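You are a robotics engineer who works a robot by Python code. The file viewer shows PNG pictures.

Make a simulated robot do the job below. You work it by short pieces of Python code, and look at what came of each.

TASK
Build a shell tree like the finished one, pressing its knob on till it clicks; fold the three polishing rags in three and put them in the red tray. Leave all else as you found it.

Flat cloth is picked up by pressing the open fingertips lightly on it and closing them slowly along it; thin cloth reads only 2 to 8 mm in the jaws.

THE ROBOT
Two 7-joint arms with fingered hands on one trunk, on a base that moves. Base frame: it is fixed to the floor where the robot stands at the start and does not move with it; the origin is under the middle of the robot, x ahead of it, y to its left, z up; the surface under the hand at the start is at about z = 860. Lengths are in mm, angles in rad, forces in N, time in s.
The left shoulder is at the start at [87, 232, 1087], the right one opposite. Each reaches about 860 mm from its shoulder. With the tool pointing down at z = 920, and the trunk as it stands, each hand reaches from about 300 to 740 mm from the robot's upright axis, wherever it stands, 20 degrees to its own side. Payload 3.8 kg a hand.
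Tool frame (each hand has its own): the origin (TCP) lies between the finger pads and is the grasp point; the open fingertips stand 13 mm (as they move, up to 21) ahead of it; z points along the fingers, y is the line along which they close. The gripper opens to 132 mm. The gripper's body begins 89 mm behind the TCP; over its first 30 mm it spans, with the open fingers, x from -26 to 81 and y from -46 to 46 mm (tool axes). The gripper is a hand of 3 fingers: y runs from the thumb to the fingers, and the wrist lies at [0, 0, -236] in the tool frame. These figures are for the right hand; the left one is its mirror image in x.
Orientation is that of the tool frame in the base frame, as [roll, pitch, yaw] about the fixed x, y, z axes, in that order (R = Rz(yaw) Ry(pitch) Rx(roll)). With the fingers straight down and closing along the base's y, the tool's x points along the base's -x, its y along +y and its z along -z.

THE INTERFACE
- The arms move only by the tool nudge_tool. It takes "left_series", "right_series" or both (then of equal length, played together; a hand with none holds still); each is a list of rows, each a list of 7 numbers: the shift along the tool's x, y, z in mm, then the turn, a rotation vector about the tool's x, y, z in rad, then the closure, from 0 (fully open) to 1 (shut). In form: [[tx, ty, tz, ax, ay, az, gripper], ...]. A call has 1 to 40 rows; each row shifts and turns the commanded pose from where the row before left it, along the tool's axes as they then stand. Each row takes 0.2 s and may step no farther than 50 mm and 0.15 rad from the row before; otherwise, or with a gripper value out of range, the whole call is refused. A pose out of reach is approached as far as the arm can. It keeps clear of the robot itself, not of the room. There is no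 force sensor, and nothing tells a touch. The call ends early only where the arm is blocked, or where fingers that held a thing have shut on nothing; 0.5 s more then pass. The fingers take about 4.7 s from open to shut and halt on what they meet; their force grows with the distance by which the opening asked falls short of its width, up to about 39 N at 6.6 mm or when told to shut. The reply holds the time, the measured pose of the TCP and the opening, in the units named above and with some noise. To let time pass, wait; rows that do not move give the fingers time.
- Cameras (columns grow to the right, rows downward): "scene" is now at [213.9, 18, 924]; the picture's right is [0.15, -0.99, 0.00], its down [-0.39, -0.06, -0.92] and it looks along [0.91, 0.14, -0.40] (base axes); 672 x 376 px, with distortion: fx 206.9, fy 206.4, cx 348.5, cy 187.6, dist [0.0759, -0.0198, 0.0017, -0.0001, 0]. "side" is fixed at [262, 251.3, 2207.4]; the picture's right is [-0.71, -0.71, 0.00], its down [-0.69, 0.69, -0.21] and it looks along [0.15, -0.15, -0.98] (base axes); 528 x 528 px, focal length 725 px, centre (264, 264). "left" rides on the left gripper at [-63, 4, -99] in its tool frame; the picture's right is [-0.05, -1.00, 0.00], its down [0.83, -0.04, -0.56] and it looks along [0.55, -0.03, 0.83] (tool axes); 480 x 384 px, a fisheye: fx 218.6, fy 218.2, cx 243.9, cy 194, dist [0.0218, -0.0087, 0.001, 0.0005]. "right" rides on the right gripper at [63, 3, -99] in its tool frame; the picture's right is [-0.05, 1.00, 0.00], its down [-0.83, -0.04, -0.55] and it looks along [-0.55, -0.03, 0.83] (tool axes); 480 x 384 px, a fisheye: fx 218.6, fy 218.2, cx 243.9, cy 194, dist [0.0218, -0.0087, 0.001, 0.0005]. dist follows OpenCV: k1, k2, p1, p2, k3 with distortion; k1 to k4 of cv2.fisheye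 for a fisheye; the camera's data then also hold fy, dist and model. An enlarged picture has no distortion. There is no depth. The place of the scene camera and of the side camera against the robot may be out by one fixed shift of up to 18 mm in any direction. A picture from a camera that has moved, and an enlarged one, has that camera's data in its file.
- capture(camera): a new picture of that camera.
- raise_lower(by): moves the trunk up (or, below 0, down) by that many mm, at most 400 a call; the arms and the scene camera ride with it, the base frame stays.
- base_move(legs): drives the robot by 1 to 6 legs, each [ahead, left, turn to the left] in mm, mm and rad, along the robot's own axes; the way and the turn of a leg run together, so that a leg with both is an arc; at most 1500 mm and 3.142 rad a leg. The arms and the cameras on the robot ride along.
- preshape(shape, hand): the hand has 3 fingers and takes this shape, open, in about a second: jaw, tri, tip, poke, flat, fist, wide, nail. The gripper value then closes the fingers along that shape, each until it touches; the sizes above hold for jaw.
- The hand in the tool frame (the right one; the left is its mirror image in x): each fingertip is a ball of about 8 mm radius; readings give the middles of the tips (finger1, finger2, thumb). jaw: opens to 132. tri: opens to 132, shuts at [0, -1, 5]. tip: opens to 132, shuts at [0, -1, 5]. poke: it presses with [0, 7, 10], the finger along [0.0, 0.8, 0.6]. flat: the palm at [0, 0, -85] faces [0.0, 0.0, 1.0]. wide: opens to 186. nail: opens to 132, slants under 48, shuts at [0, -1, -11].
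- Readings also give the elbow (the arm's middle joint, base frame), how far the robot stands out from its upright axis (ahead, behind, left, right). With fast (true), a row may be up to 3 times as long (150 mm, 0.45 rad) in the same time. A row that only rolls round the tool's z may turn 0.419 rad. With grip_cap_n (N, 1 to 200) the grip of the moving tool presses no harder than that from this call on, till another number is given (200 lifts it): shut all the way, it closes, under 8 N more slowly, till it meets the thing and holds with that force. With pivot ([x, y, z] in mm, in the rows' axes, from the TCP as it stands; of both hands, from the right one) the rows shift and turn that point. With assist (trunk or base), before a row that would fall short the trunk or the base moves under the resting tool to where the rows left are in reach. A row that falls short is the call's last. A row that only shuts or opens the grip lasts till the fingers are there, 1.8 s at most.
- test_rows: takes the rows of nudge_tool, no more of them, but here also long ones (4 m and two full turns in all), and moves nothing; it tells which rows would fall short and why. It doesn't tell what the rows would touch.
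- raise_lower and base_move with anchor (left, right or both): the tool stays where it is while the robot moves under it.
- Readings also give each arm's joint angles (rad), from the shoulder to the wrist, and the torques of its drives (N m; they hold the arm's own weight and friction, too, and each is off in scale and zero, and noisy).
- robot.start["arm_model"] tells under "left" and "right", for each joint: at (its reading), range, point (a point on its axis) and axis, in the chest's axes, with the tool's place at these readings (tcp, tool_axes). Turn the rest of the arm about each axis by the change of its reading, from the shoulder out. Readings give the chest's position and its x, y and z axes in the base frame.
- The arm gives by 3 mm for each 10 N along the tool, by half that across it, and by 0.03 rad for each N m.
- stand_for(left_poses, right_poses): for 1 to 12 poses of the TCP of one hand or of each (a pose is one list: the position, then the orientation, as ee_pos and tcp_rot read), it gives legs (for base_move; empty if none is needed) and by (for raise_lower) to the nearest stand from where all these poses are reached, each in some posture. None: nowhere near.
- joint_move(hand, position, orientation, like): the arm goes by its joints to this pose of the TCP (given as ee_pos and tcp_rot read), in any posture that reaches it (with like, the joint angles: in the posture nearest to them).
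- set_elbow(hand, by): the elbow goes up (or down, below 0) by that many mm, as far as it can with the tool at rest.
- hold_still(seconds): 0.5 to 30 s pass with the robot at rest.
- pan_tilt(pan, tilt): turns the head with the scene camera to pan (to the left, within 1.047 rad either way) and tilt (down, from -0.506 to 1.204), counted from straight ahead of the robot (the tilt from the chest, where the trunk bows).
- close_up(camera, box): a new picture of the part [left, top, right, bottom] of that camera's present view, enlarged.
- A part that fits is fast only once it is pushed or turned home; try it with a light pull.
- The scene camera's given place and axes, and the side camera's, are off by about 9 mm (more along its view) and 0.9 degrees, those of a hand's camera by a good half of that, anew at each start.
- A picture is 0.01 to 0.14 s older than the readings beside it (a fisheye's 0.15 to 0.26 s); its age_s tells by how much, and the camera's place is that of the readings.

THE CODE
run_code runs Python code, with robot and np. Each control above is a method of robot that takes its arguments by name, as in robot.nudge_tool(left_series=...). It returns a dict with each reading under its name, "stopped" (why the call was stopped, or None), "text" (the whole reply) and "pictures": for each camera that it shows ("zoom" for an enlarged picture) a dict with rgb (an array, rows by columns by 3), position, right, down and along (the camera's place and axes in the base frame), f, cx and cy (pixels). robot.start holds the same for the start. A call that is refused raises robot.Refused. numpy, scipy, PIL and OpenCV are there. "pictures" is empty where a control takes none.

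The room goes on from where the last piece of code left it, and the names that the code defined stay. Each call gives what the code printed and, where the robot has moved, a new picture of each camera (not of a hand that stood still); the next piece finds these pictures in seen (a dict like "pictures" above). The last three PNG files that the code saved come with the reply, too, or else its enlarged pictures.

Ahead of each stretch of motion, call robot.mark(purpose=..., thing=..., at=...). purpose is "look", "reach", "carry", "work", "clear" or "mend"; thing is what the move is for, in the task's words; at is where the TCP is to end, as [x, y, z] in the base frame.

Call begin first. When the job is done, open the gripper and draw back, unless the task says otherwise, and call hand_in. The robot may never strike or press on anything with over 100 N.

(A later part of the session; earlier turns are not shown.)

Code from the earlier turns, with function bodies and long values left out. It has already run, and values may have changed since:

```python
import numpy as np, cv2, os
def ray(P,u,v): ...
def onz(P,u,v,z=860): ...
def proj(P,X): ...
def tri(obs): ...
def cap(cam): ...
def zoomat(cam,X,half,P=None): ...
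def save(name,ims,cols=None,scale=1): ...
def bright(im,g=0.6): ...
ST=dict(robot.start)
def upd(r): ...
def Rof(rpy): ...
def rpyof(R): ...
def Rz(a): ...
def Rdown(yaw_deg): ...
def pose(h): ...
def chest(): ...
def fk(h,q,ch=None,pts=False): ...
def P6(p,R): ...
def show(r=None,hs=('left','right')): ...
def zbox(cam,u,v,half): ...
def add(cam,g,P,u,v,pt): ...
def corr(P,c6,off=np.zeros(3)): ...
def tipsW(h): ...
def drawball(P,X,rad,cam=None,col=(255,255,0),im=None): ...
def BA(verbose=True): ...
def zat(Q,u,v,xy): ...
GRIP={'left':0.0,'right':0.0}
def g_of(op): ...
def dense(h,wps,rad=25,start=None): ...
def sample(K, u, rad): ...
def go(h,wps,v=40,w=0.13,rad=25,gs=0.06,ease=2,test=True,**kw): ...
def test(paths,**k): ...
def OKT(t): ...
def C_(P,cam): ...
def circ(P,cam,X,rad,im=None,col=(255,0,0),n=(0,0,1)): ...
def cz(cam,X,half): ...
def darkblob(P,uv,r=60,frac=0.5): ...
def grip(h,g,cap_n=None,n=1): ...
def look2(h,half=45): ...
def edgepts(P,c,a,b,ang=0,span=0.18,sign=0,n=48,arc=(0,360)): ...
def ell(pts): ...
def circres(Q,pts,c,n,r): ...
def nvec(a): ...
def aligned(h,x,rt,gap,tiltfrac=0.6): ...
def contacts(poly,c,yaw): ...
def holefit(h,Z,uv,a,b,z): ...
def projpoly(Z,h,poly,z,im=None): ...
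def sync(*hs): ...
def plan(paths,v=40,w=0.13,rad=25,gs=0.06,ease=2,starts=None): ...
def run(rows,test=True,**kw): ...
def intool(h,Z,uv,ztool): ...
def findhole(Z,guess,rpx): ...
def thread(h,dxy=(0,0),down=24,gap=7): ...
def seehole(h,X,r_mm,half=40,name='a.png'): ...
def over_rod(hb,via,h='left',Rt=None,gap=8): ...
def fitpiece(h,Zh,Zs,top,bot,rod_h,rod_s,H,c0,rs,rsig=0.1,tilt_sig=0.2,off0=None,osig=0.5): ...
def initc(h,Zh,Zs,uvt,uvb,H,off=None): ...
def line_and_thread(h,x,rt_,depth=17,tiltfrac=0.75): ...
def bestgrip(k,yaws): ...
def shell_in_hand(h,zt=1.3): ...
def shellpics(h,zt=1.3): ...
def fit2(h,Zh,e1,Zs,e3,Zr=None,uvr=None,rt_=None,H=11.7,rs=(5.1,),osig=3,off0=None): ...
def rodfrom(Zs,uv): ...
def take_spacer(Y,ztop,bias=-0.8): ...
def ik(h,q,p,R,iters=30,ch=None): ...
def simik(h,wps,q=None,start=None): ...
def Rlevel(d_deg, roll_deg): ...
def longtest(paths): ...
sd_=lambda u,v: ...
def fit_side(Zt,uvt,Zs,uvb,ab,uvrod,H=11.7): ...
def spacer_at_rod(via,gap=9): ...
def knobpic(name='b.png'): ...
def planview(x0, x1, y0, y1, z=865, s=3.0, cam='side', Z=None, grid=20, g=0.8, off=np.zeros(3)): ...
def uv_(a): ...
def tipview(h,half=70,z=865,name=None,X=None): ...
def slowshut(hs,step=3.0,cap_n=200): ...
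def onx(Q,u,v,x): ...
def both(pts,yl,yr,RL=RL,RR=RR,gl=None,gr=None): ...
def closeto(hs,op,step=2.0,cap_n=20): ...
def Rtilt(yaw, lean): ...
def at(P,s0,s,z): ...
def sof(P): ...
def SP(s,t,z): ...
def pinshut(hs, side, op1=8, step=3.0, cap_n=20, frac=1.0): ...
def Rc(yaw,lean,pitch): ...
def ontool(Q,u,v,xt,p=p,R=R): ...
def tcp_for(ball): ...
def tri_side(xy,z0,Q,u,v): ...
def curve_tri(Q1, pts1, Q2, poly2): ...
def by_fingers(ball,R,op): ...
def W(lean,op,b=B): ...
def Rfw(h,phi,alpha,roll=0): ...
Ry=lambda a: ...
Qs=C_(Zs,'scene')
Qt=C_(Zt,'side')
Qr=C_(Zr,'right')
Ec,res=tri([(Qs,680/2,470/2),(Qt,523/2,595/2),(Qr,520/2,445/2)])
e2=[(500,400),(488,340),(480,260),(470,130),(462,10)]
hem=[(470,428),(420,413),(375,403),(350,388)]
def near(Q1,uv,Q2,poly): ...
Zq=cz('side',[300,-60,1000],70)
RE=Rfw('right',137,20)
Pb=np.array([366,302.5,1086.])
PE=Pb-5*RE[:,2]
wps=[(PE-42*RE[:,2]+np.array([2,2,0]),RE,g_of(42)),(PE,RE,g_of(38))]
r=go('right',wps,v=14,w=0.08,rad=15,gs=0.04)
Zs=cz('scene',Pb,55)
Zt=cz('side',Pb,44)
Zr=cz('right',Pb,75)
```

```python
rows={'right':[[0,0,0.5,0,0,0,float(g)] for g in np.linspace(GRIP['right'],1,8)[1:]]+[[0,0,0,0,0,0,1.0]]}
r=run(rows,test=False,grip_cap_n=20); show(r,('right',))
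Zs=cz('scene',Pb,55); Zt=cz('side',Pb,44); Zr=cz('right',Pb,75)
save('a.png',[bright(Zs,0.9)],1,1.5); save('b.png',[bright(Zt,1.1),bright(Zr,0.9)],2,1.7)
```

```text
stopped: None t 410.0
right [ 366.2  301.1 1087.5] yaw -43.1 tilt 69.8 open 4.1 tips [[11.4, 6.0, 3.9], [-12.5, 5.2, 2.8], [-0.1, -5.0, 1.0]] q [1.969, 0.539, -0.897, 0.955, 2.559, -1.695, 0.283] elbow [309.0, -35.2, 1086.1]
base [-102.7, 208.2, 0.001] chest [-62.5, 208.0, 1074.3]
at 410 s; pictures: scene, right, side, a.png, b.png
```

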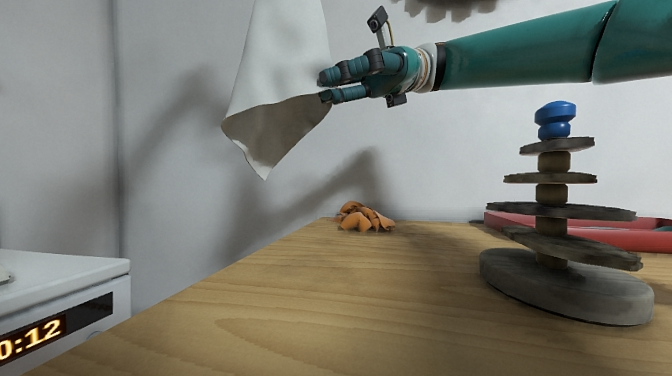

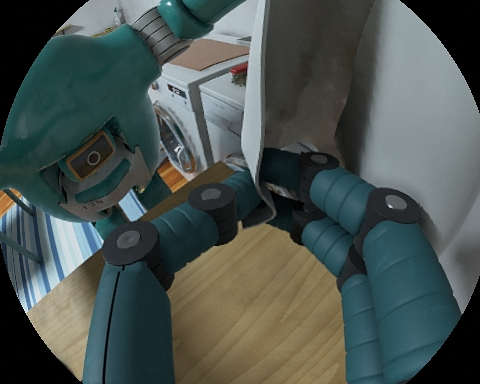

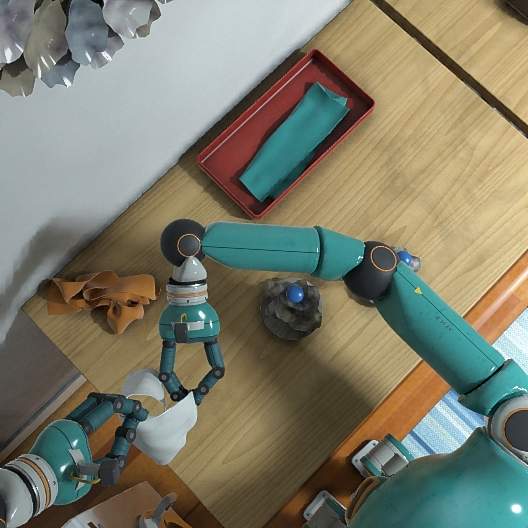

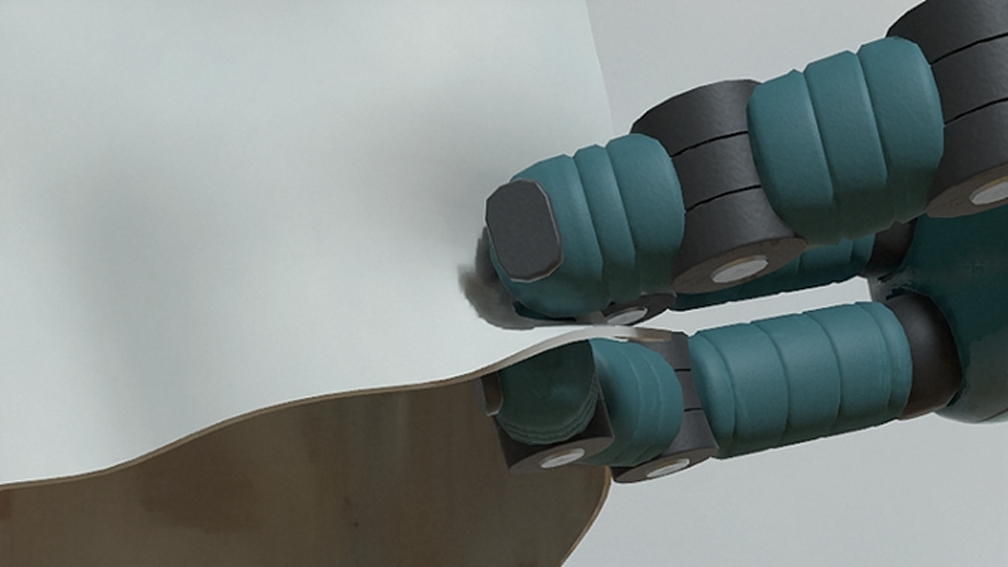

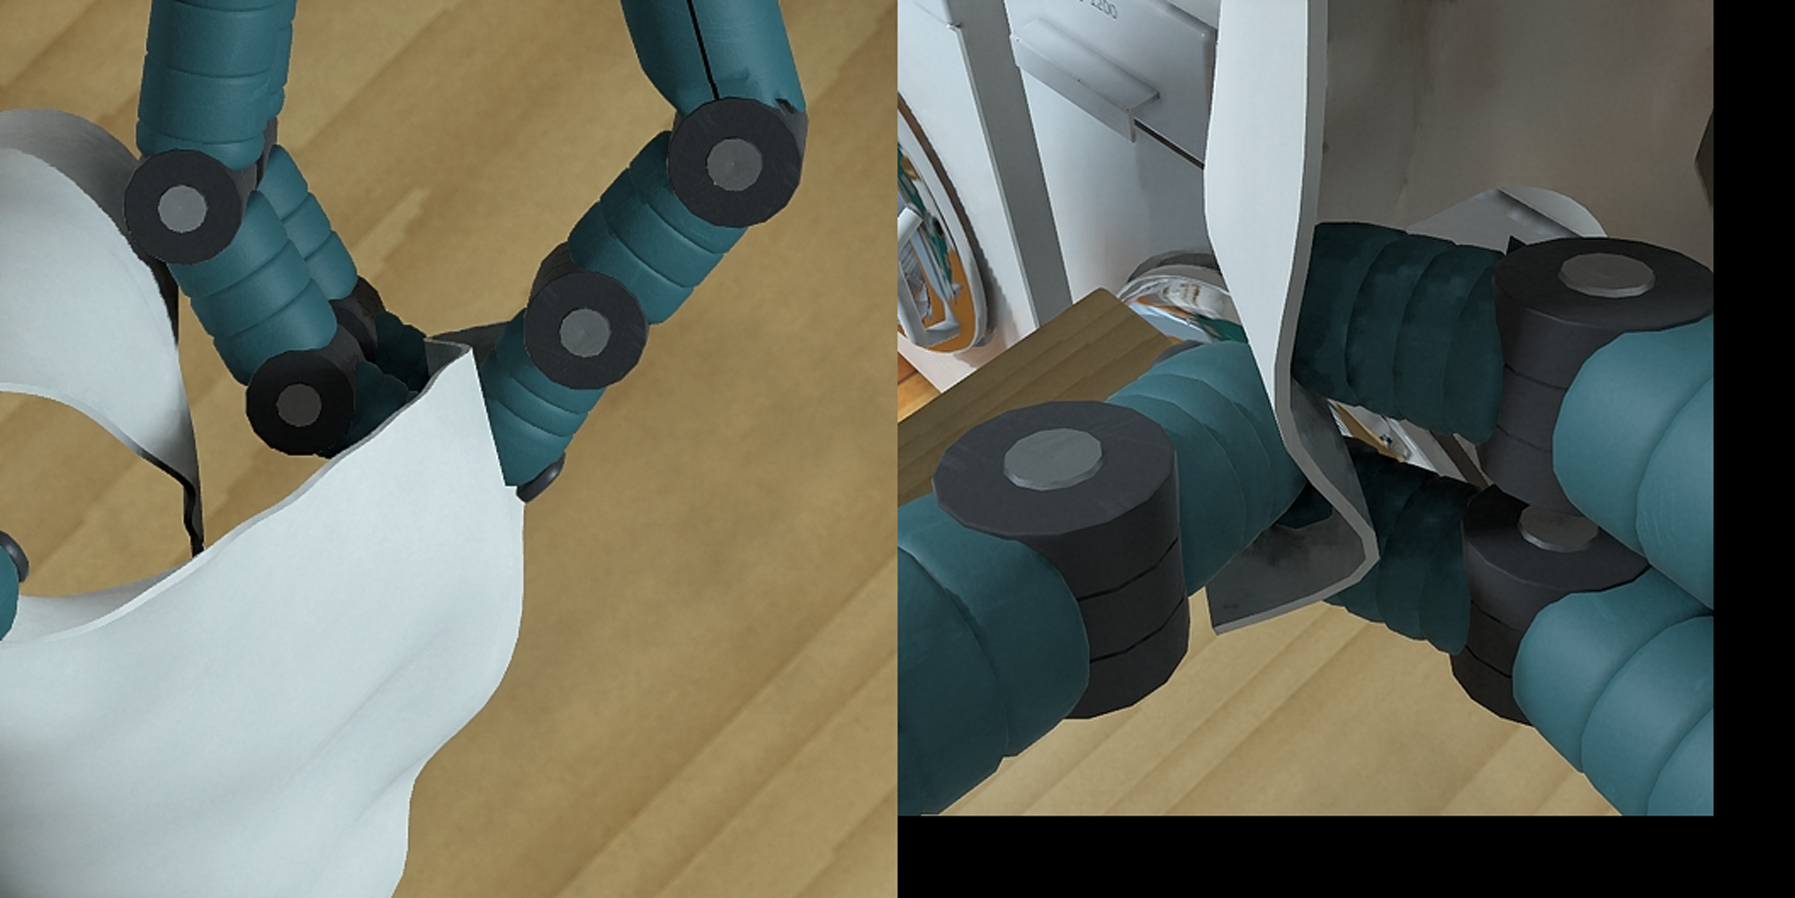

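```python
RLh=Rfw('left',-90,48); RRh=Rfw('right',90,90)
paths={'left':[(np.array([432,402,1150.]),RLh,1.0)],'right':[(np.array([432,184,1152.]),RRh,1.0)]}
longtest(paths); simik('right',paths['right']); simik('left',paths['left'])
robot.mark(purpose='work',thing='white polishing rag: spread it between the hands',at=[432,184,1152])
rows=plan(paths,v=11,w=0.085); print(len(rows['left']))
r=run(rows,grip_cap_n=20); show(r)
Zs=cz('scene',[432,290,1030],170); Zt=cz('side',[432,290,1050],75)
save('a.png',[bright(Zs,0.9)],1,1.6); save('b.png',[bright(Zt,1.0)],1,1.7)
```

```text
every row is in reach
left fingertips at the last pose, as now bent (base frame): [[436.0, 389.0, 1155.0], [440.0, 407.0, 1138.0], [431.0, 400.0, 1149.0]]
right fingertips at the last pose, as now bent (base frame): [[437.0, 196.0, 1150.0], [436.0, 172.0, 1150.0], [426.0, 184.0, 1151.0]]
   [2.61, 0.66, -1.48, 0.96, 2.09, -1.91, 0.94] err 0.000 elbow [ 248.1  -23.9 1276.9]
   [2.41, 1.41, -1.51, 1.35, -0.59, 1.51, -2.56] err 0.000 elbow [ 172.9  666.7 1220.9]
19
stopped: None t 414.9
left [ 431.3  401.6 1149.8] yaw -89.8 tilt 42.2 open 0.0 tips [[-12.2, 3.7, 4.9], [11.3, 6.1, 5.3], [0.1, -0.5, 0.0]] q [2.203, 1.384, -1.178, 1.342, -0.716, 1.583, -2.47] elbow [187.0, 669.0, 1193.2]
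right [ 431.1  183.8 1152.1] yaw -89.9 tilt 0.1 open 2.7 tips [[11.5, 6.0, 4.7], [-11.8, 3.8, 3.0], [0.3, -4.9, 1.5]] q [2.553, 0.651, -1.34, 0.969, 1.981, -1.963, 0.974] elbow [257.0, -25.1, 1263.1]
base [-102.7, 208.2, 0.001] chest [-62.4, 208.1, 1074.1]
at 415 s; pictures: scene, right, left, side, a.png, b.png
```

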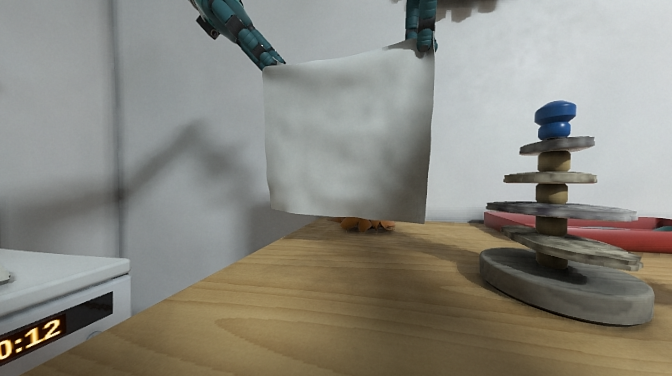

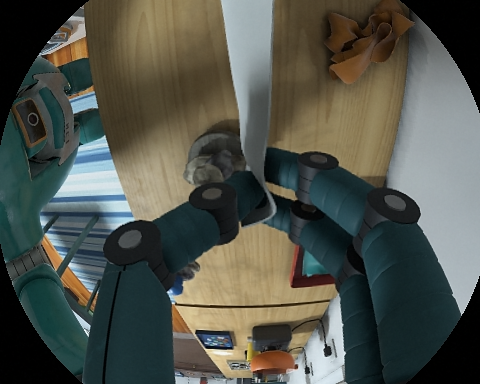

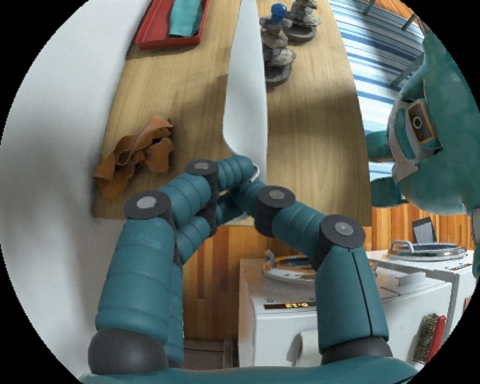

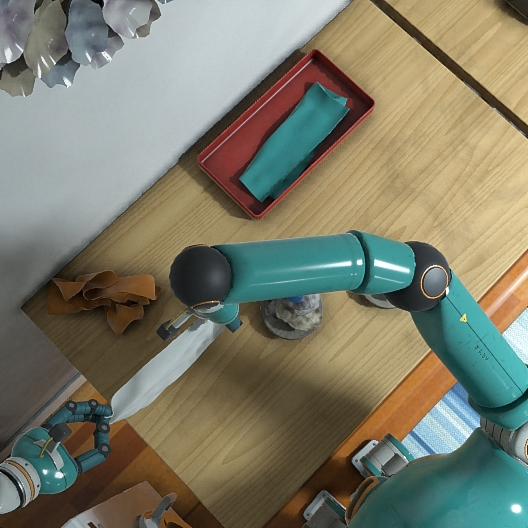

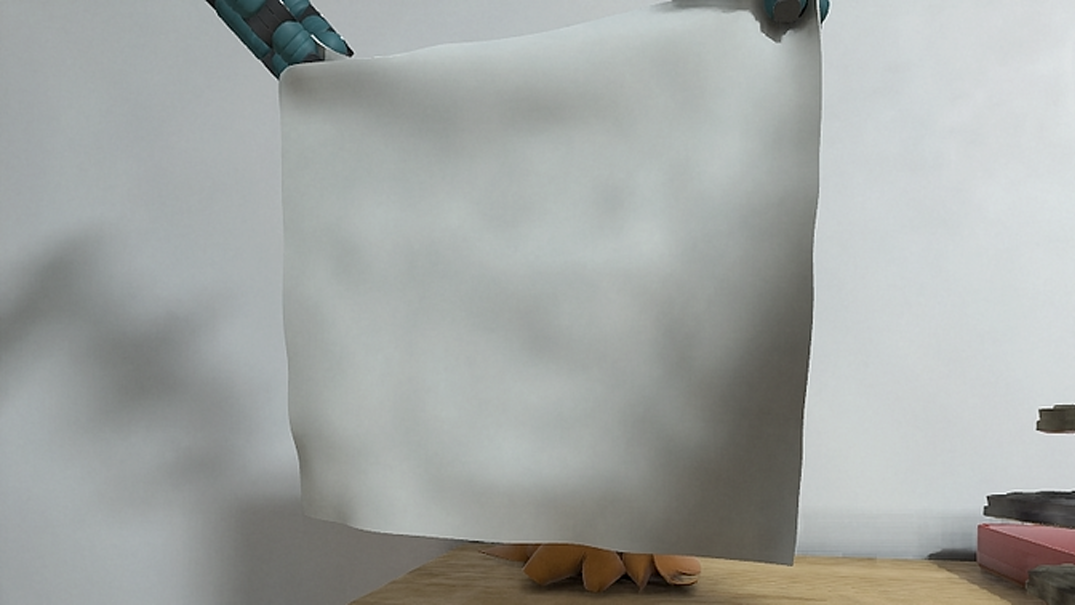

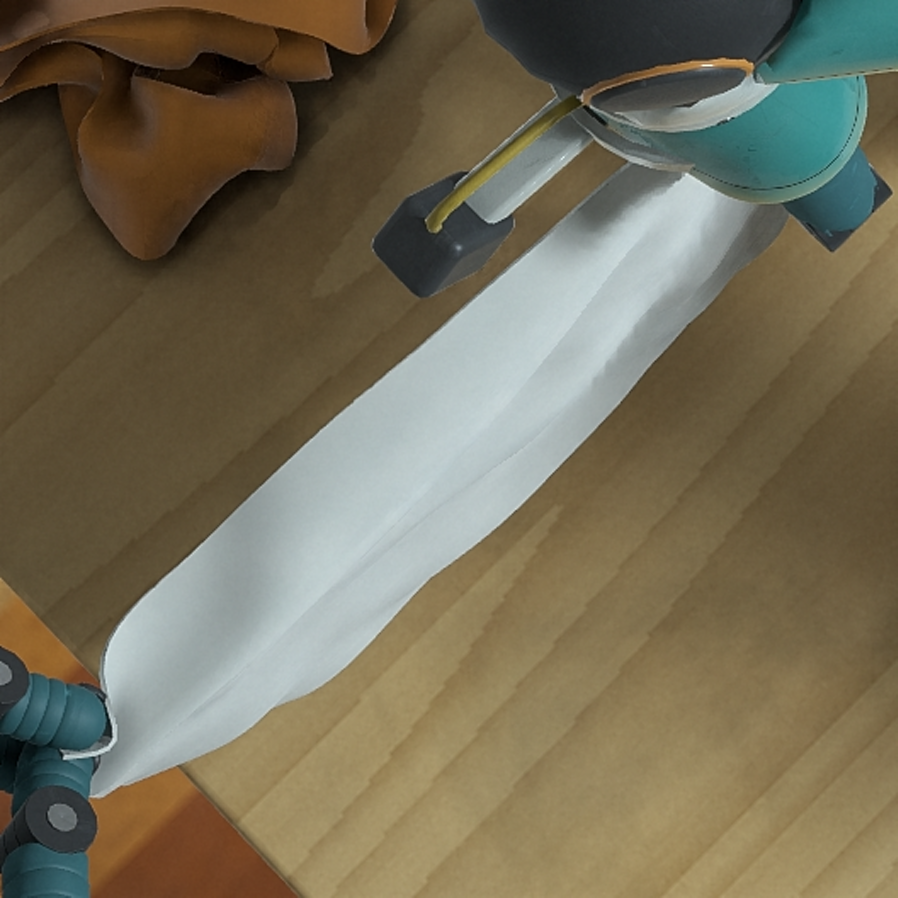

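```python
Qs=C_(Zs,'scene')
print(onx(Qs,302/1.6,515/1.6,432),onx(Qs,794/1.6,565/1.6,432),onx(Qs,281/1.6,75/1.6,432))
im=planview(40,480,60,480,z=865,s=2.2)
L=cap('left'); Rr=cap('right')
save('a.png',[im]); save('b.png',[bright(L,0.8),bright(Rr,0.8)],2,2)
print({k:ST[k] for k in ST if 'stand' in k or 'out' in k or 'ahead' in k}); print(list(ST.keys()))
```

```text
[432.  408.2 925.4] [432.  174.1 910.2] [ 432.   418.3 1142.7]
{'stands out': [590.0, 280.0, 530.0, 310.0], "left joints allow a turn about the tool's z of": [0.524, -5.76], "right joints allow a turn about the tool's z of": [2.094, -4.014], 'right hand out of reach, approached as far as the arm can': 'row 1'}
['stopped', 'text', 'time_s', 'left_ee_pos', 'left_tcp_rot', 'left_opening', 'left_shape', 'left_fingertips', 'left_joint angles', 'left_joint torques', 'left_elbow', 'right_ee_pos', 'right_tcp_rot', 'right_opening', 'right_shape', 'right_fingertips', 'right_joint angles', 'right_joint torques', 'right_elbow', 'trunk travel left (down, up)', 'robot x, y, heading', 'stands out', 'chest position', 'chest axes', 'head pan, tilt', 'pictures', 'arm_model', 'taken', "left joints allow a turn about the tool's z of", "right joints allow a turn about the tool's z of", 'stopped in row 4 (right hand)', 'stopped in row 8 (right hand)', 'right hand out of reach, approached as far as the arm can']
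at 416 s; pictures: a.png, b.png
```

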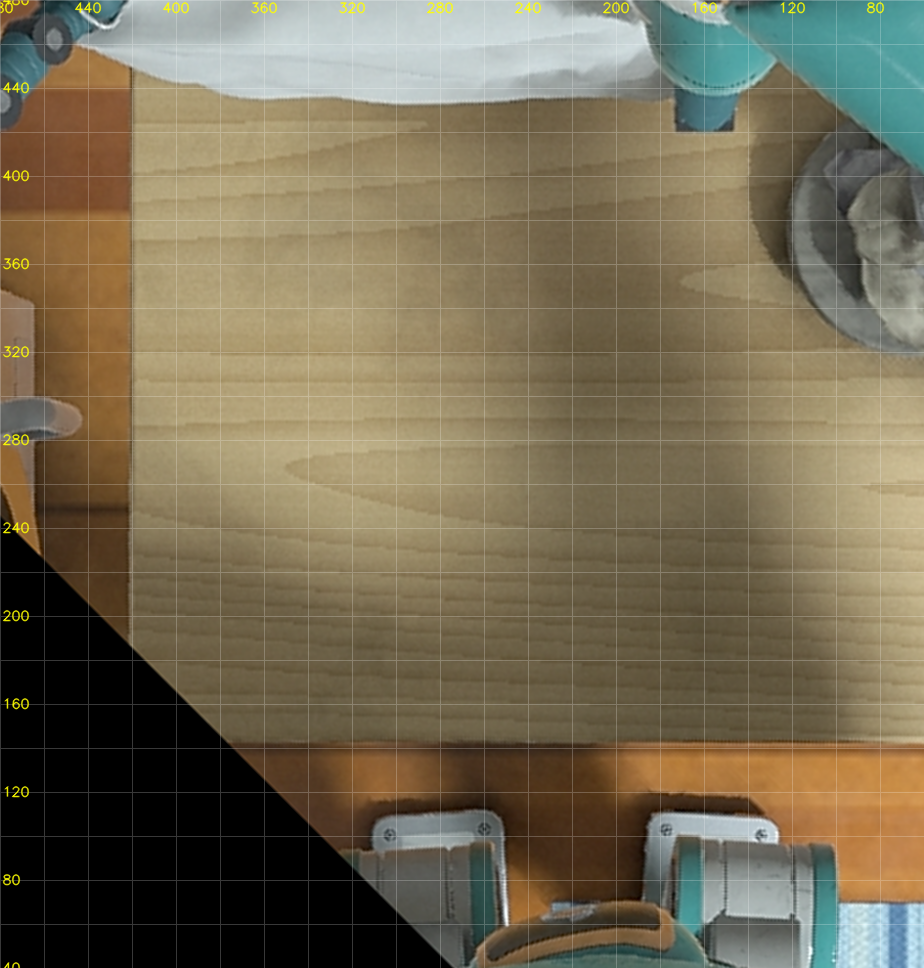

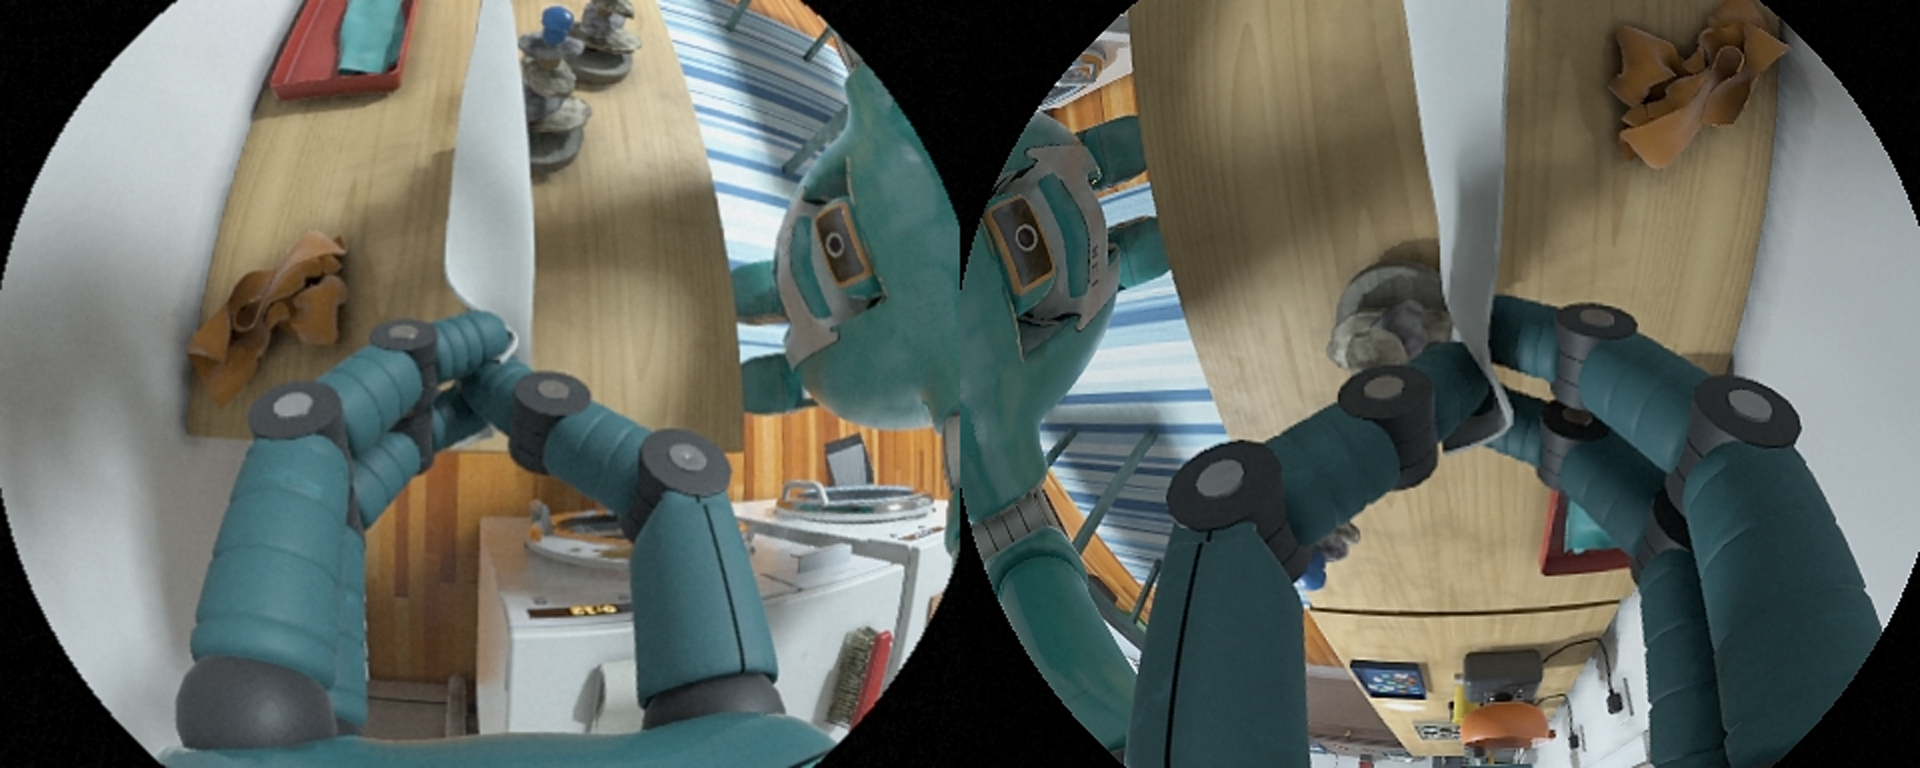

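```python
Ql=C_(L,'left'); Qr=C_(Rr,'right')
print('head window',tri([(Ql,838/2,245/2),(Qr,(1025-960)/2,237/2)]))
for n,uv in dict(dark1=(828,440),dark2=(862,440),dark3=(872,480),dark4=(835,485),leg1=(788,170),leg2=(808,57),leg3=(733,27),foot1=(775,268),foot2=(800,400),washer_a=(480,518),washer_b=(735,500),dryer=(955,505)).items(): print(n,onz(Ql,uv[0]/2,uv[1]/2,0))
for n,uv in dict(leg1=(1072-960,432),leg2=(1152-960,432),leg3=(1153-960,562)).items(): print(n,onz(Qr,uv[0]/2,uv[1]/2,0))
print(cap('scene')['position'], ST['trunk travel left (down, up)'])
Za=robot.close_up(camera='left',box=[360,180,480,300])['pictures']['zoom']
Zb=robot.close_up(camera='right',box=[0,170,150,320])['pictures']['zoom']
save('a.png',[bright(Za,0.8),bright(Zb,0.8)],2,1.9)
```

```text
head window (array([ 97.7, 231.4, 991.9]), [1.0, 1.0])
dark1 [-890.4  392.4    0. ]
dark2 [-1108.6   397.8     0. ]
dark3 [-1179.9   563.4     0. ]
dark4 [-933.   564.9    0. ]
leg1 [-910.2 -780.7    0. ]
leg2 [-1494.8 -1855.3     0. ]
leg3 [ -929.  -1855.5     0. ]
foot1 [-691.1 -260.6    0. ]
foot2 [-742.4  244.1    0. ]
washer_a [401.8 618.2   0. ]
washer_b [-435.   583.9    0. ]
dryer [-2000.    759.5     0. ]
leg1 [-1498.2  -759.      0. ]
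leg2 [-913.4 -750.4    0. ]
leg3 [-1549.4 -1821.8     0. ]
[109.7 231.5 975.8] [-375.0, 107.0]
at 416 s; pictures: a.png
```

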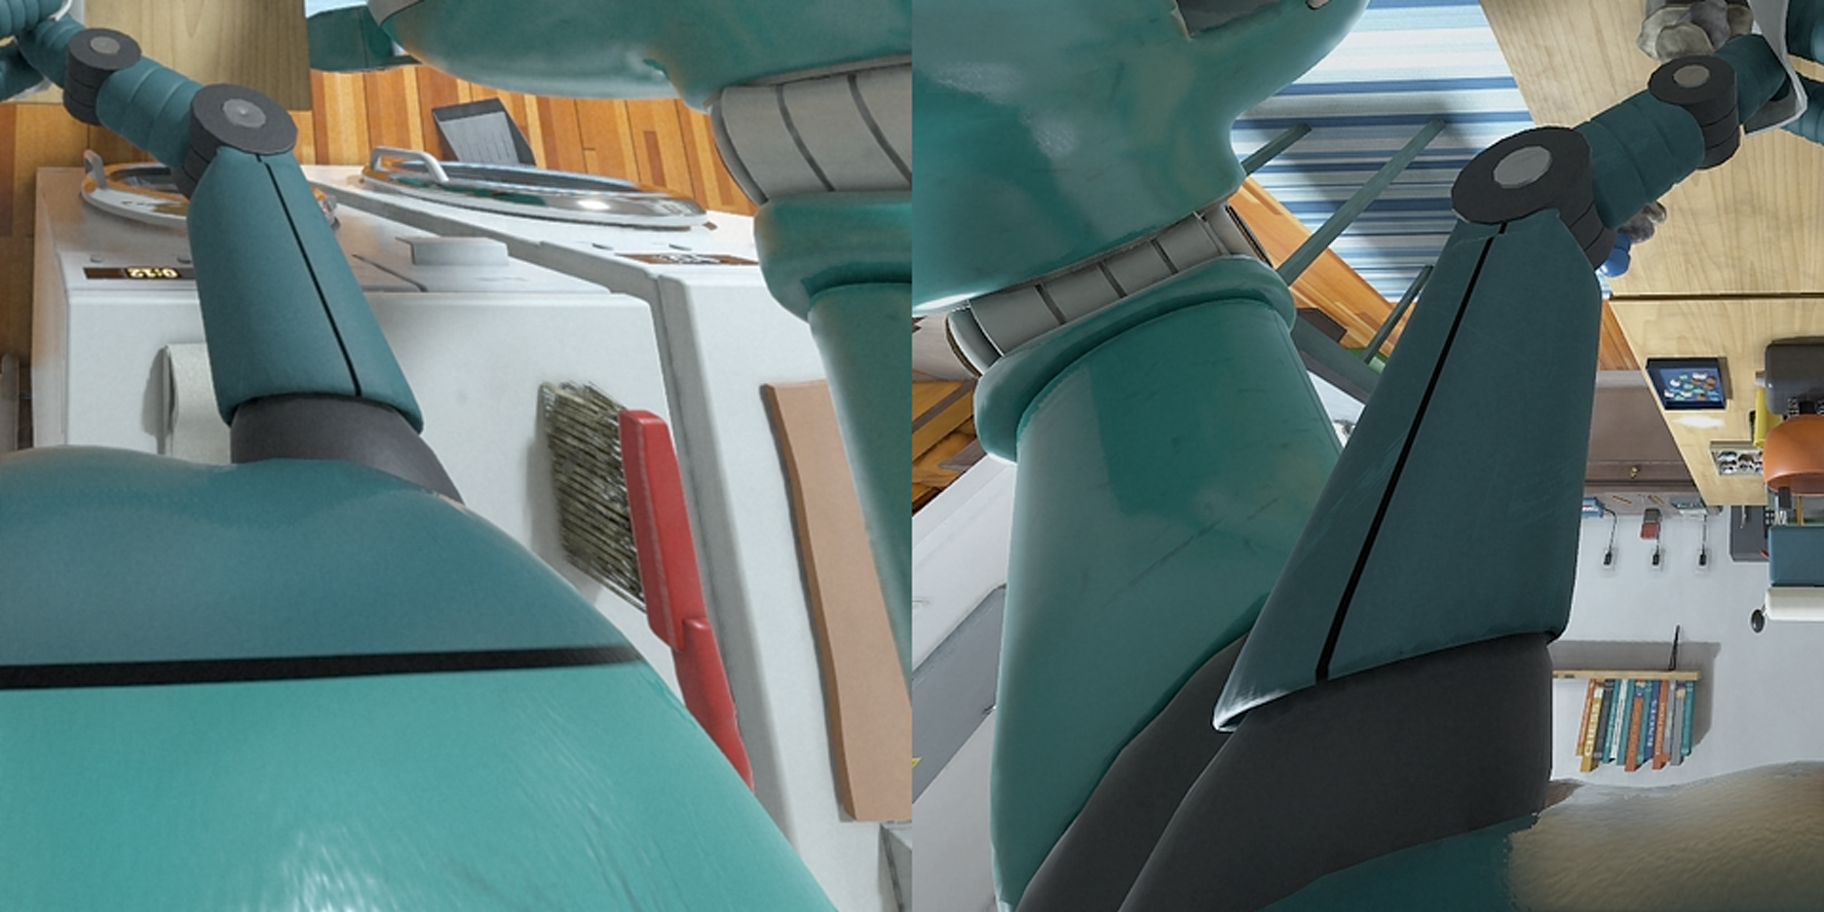

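```python
robot.mark(purpose='work',thing='white polishing rag: lay it flat on the table',at=[322,177,938])
r=upd(robot.base_move(legs=[[-125,0,0]])); show(r); sync()
def BW(x,z,yl=395,yr=177,dzr=5,dxr=0): return np.array([x,yl,z],float),np.array([x+dxr,yr,z+dzr],float)
pts=[BW(122,1122),BW(122,1065),BW(215,985),BW(322,933)]
paths={'left':[(p[0],RLh,1.0) for p in pts],'right':[(p[1],RRh,1.0) for p in pts]}
longtest(paths); simik('right',paths['right']); simik('left',paths['left'])
```

```text
stopped: None t 417.5
left [ 306.   402.4 1150. ] yaw -89.8 tilt 42.2 open 0.0 tips [[-12.2, 3.7, 4.9], [11.3, 6.1, 5.3], [0.1, -0.5, 0.0]] q [2.204, 1.384, -1.178, 1.342, -0.717, 1.583, -2.47] elbow [61.0, 669.0, 1192.9]
right [ 306.5  184.9 1152.5] yaw -89.7 tilt 0.0 open 2.4 tips [[11.5, 6.0, 4.7], [-11.8, 3.8, 3.0], [0.3, -4.9, 1.5]] q [2.553, 0.649, -1.339, 0.965, 1.981, -1.965, 0.97] elbow [132.0, -23.8, 1262.9]
base [-229.4, 208.7, 0.004] chest [-187.2, 207.8, 1074.1]
every row is in reach
left fingertips at the last pose, as now bent (base frame): [[326.0, 383.0, 938.0], [328.0, 400.0, 921.0], [322.0, 395.0, 933.0]]
right fingertips at the last pose, as now bent (base frame): [[328.0, 189.0, 934.0], [326.0, 165.0, 935.0], [317.0, 177.0, 936.0]]
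   [2.51, 0.9, -1.1, 1.82, 2.22, -1.85, 1.65] err 0.000 elbow [ 119.8 -105.1 1264.2]
   [2.41, 0.91, -1.12, 1.96, 2.14, -1.75, 1.7] err 0.000 elbow [ 133.6 -113.6 1236.4]
   [2.23, 0.87, -1.24, 1.8, 1.9, -1.69, 1.47] err 0.000 elbow [ 156.7 -113.  1182.4]
   [2.14, 0.75, -1.32, 1.41, 1.75, -1.65, 1.15] err 0.000 elbow [ 173.6  -81.2 1146.3]
   [2.18, 1.88, -1.1, 2.11, -0.53, 1.34, -2.27] err 0.000 elbow [ -80.1  743.  1185.5]
   [2.08, 1.94, -1.18, 2.23, -0.58, 1.2, -2.38] err 0.000 elbow [ -96.6  747.8 1179.2]
   [1.93, 1.72, -1.31, 2.01, -0.72, 1.08, -2.56] err 0.000 elbow [ -23.7  733.4 1160.5]
   [1.85, 1.42, -1.34, 1.59, -0.76, 1.13, -2.73] err 0.000 elbow [  58.3  693.3 1125.3]
at 418 s; pictures: scene, right, left, side
```

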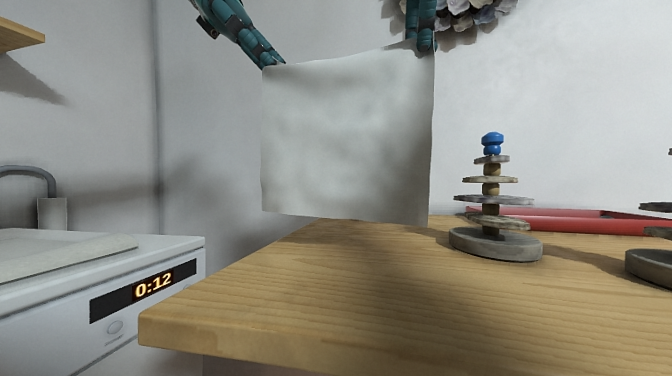

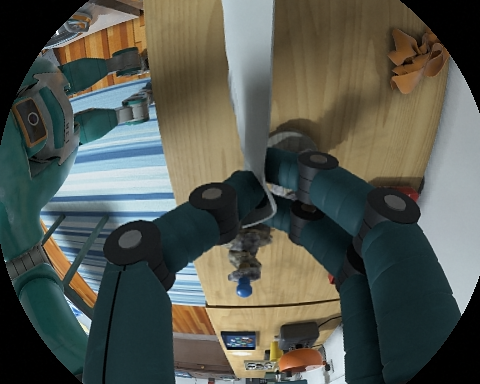

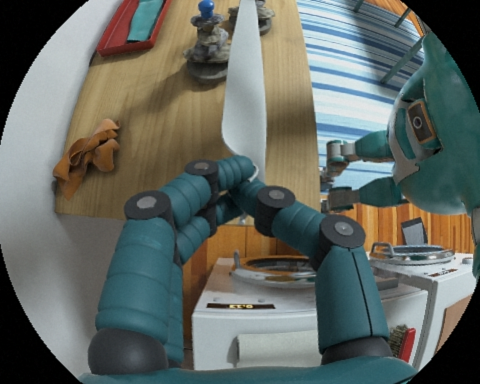

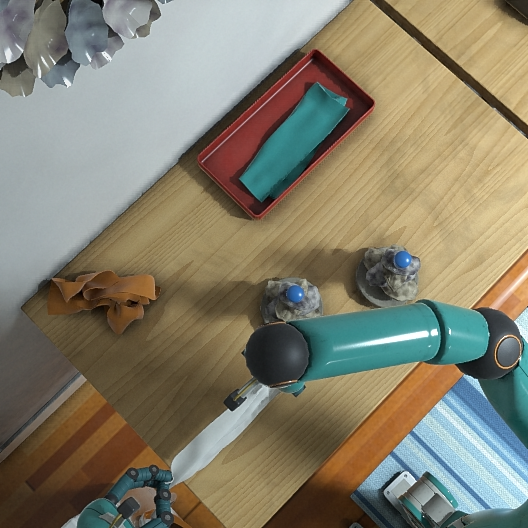

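```python
pts=[BW(120,1135),BW(120,1068),BW(215,988),BW(305,938)]
paths={'left':[(p[0],RLh,1.0) for p in pts],'right':[(p[1],RRh,1.0) for p in pts]}
rows=plan(paths,v=17,rad=30); print(len(rows['left']))
r=run(rows,grip_cap_n=20); show(r)
Zs=cz('scene',[190,290,880],190)
save('a.png',[bright(Zs,0.9)],1,1.8); save('b.png',[planview(80,400,120,460,z=865,s=2.8)])
```

```text
31
stopped: None t 427.4
left [304.4 394.9 938.5] yaw -89.8 tilt 41.8 open 0.0 tips [[-12.2, 3.7, 4.9], [11.3, 6.1, 5.3], [0.1, -0.5, 0.0]] q [1.843, 1.461, -1.321, 1.663, -0.768, 1.121, -2.691] elbow [45.9, 701.9, 1129.0]
right [304.8 176.8 942.5] yaw -90.1 tilt 0.2 open 2.4 tips [[11.5, 6.0, 4.7], [-11.8, 3.8, 3.0], [0.3, -4.9, 1.5]] q [2.25, 0.791, -1.473, 1.487, 1.864, -1.541, 1.178] elbow [163.9, -86.9, 1178.1]
base [-229.6, 208.7, 0.004] chest [-188.2, 207.6, 1074.8]
at 428 s; pictures: scene, right, left, side, a.png, b.png
```

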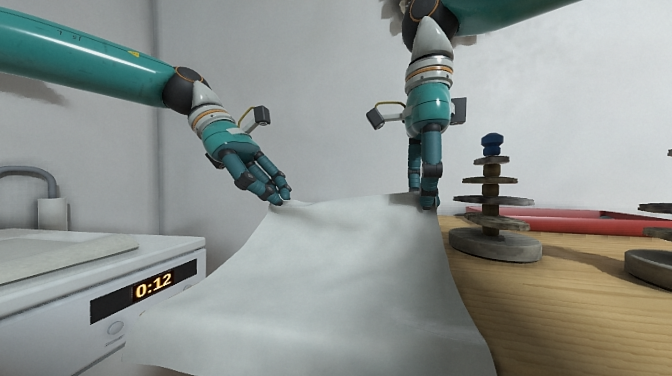

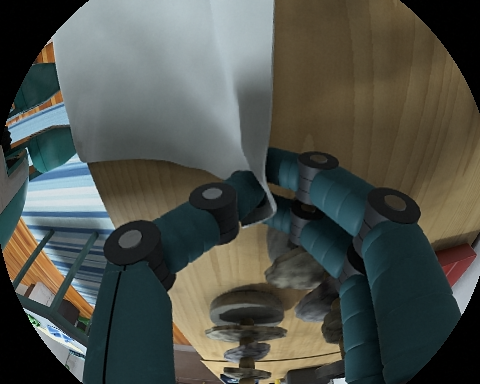

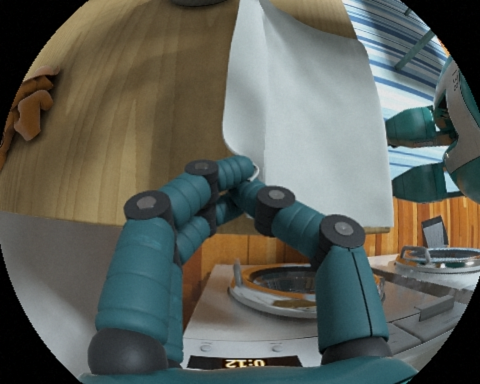

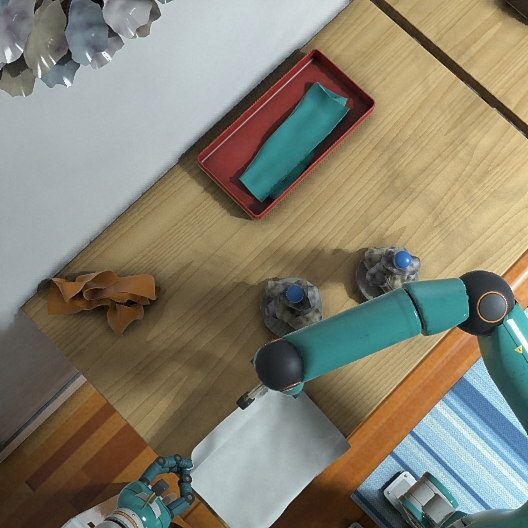

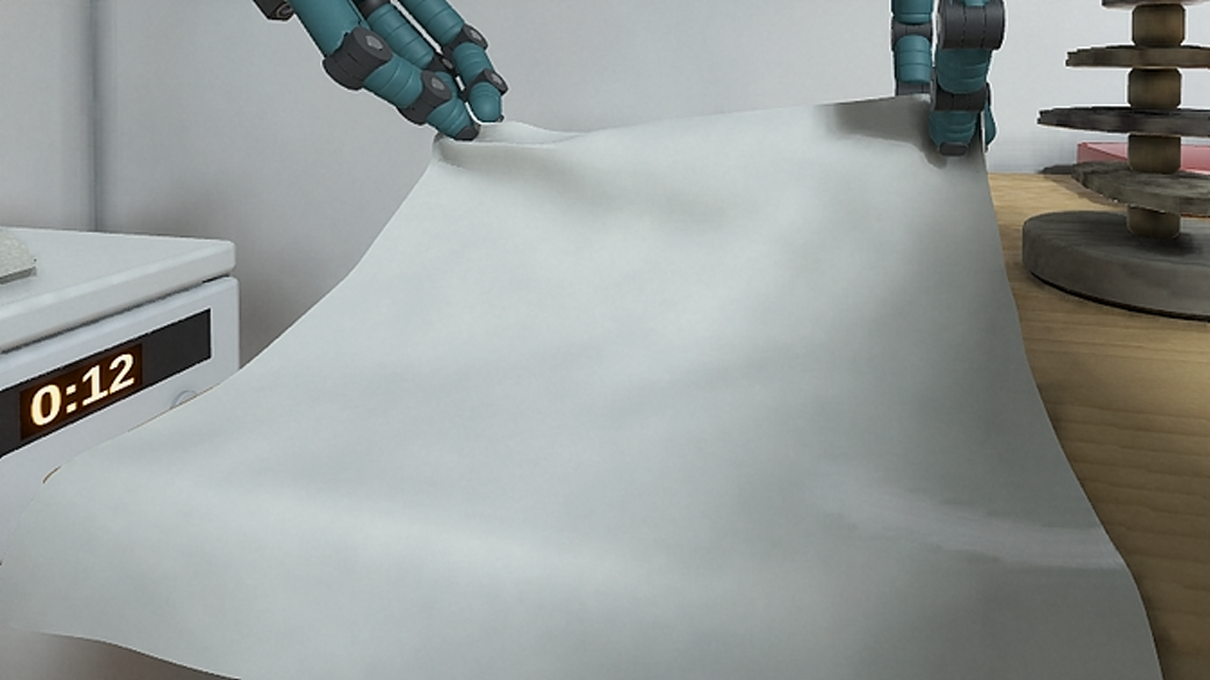

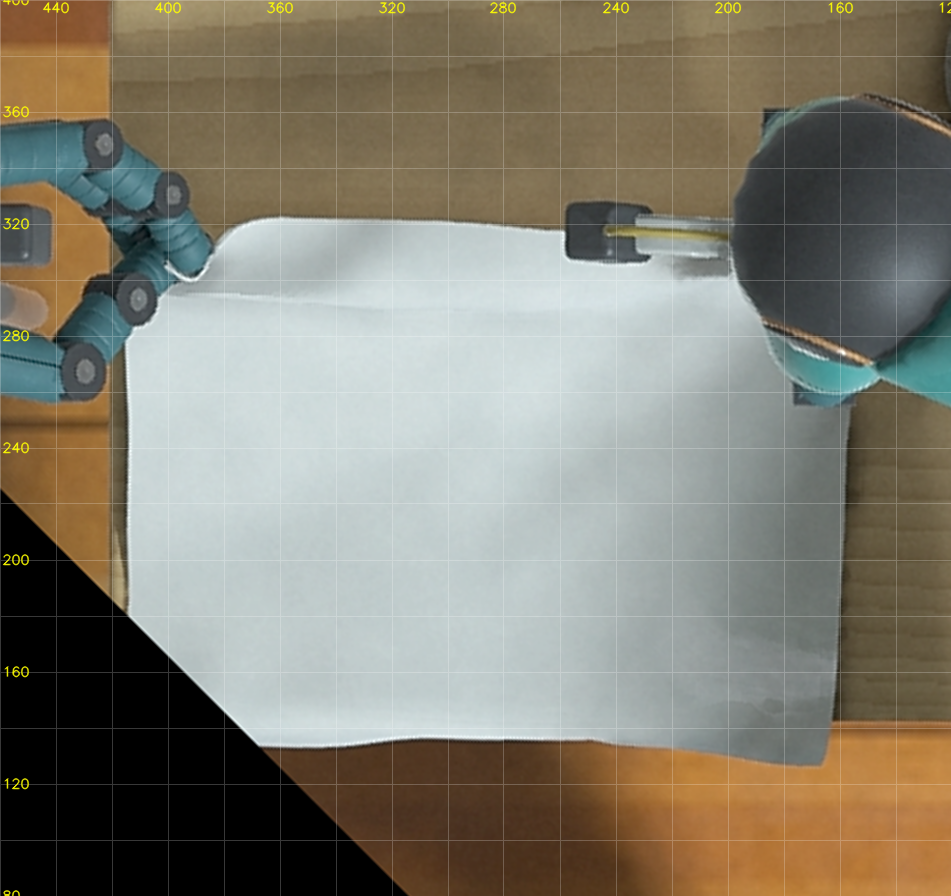

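```python
robot.mark(purpose='look',thing='near hem of the white polishing rag',at=[305,177,943])
r=upd(robot.pan_tilt(pan=0.25,tilt=0.42))
S=cap('scene'); Q=C_(S,'scene'); print(Q['position'])
Z1=cz('scene',[135,400,850],55); Z2=cz('scene',[135,180,850],55)
def mk(Z,cam,pts,sc=1,g=0.9):
    Q=C_(Z,cam); im=bright(Z,g).copy()
    if sc!=1: im=cv2.resize(im,None,fx=sc,fy=sc,interpolation=cv2.INTER_CUBIC)
    for p in pts:
        u,v=np.array(proj(Q,p))*sc; cv2.circle(im,(int(round(u)),int(round(v))),2,(255,0,0),-1)
    return im
edge=[[143,y,z] for y in range(120,421,20) for z in (865,835)]
save('a.png',[mk(S,'scene',edge,2.5)]); save('b.png',[mk(Z1,'scene',edge,1.4),mk(Z2,'scene',edge,1.4)],2)
```

```text
[ -4.  231.3 912.1]
at 429 s; pictures: scene, side, a.png, b.png
```

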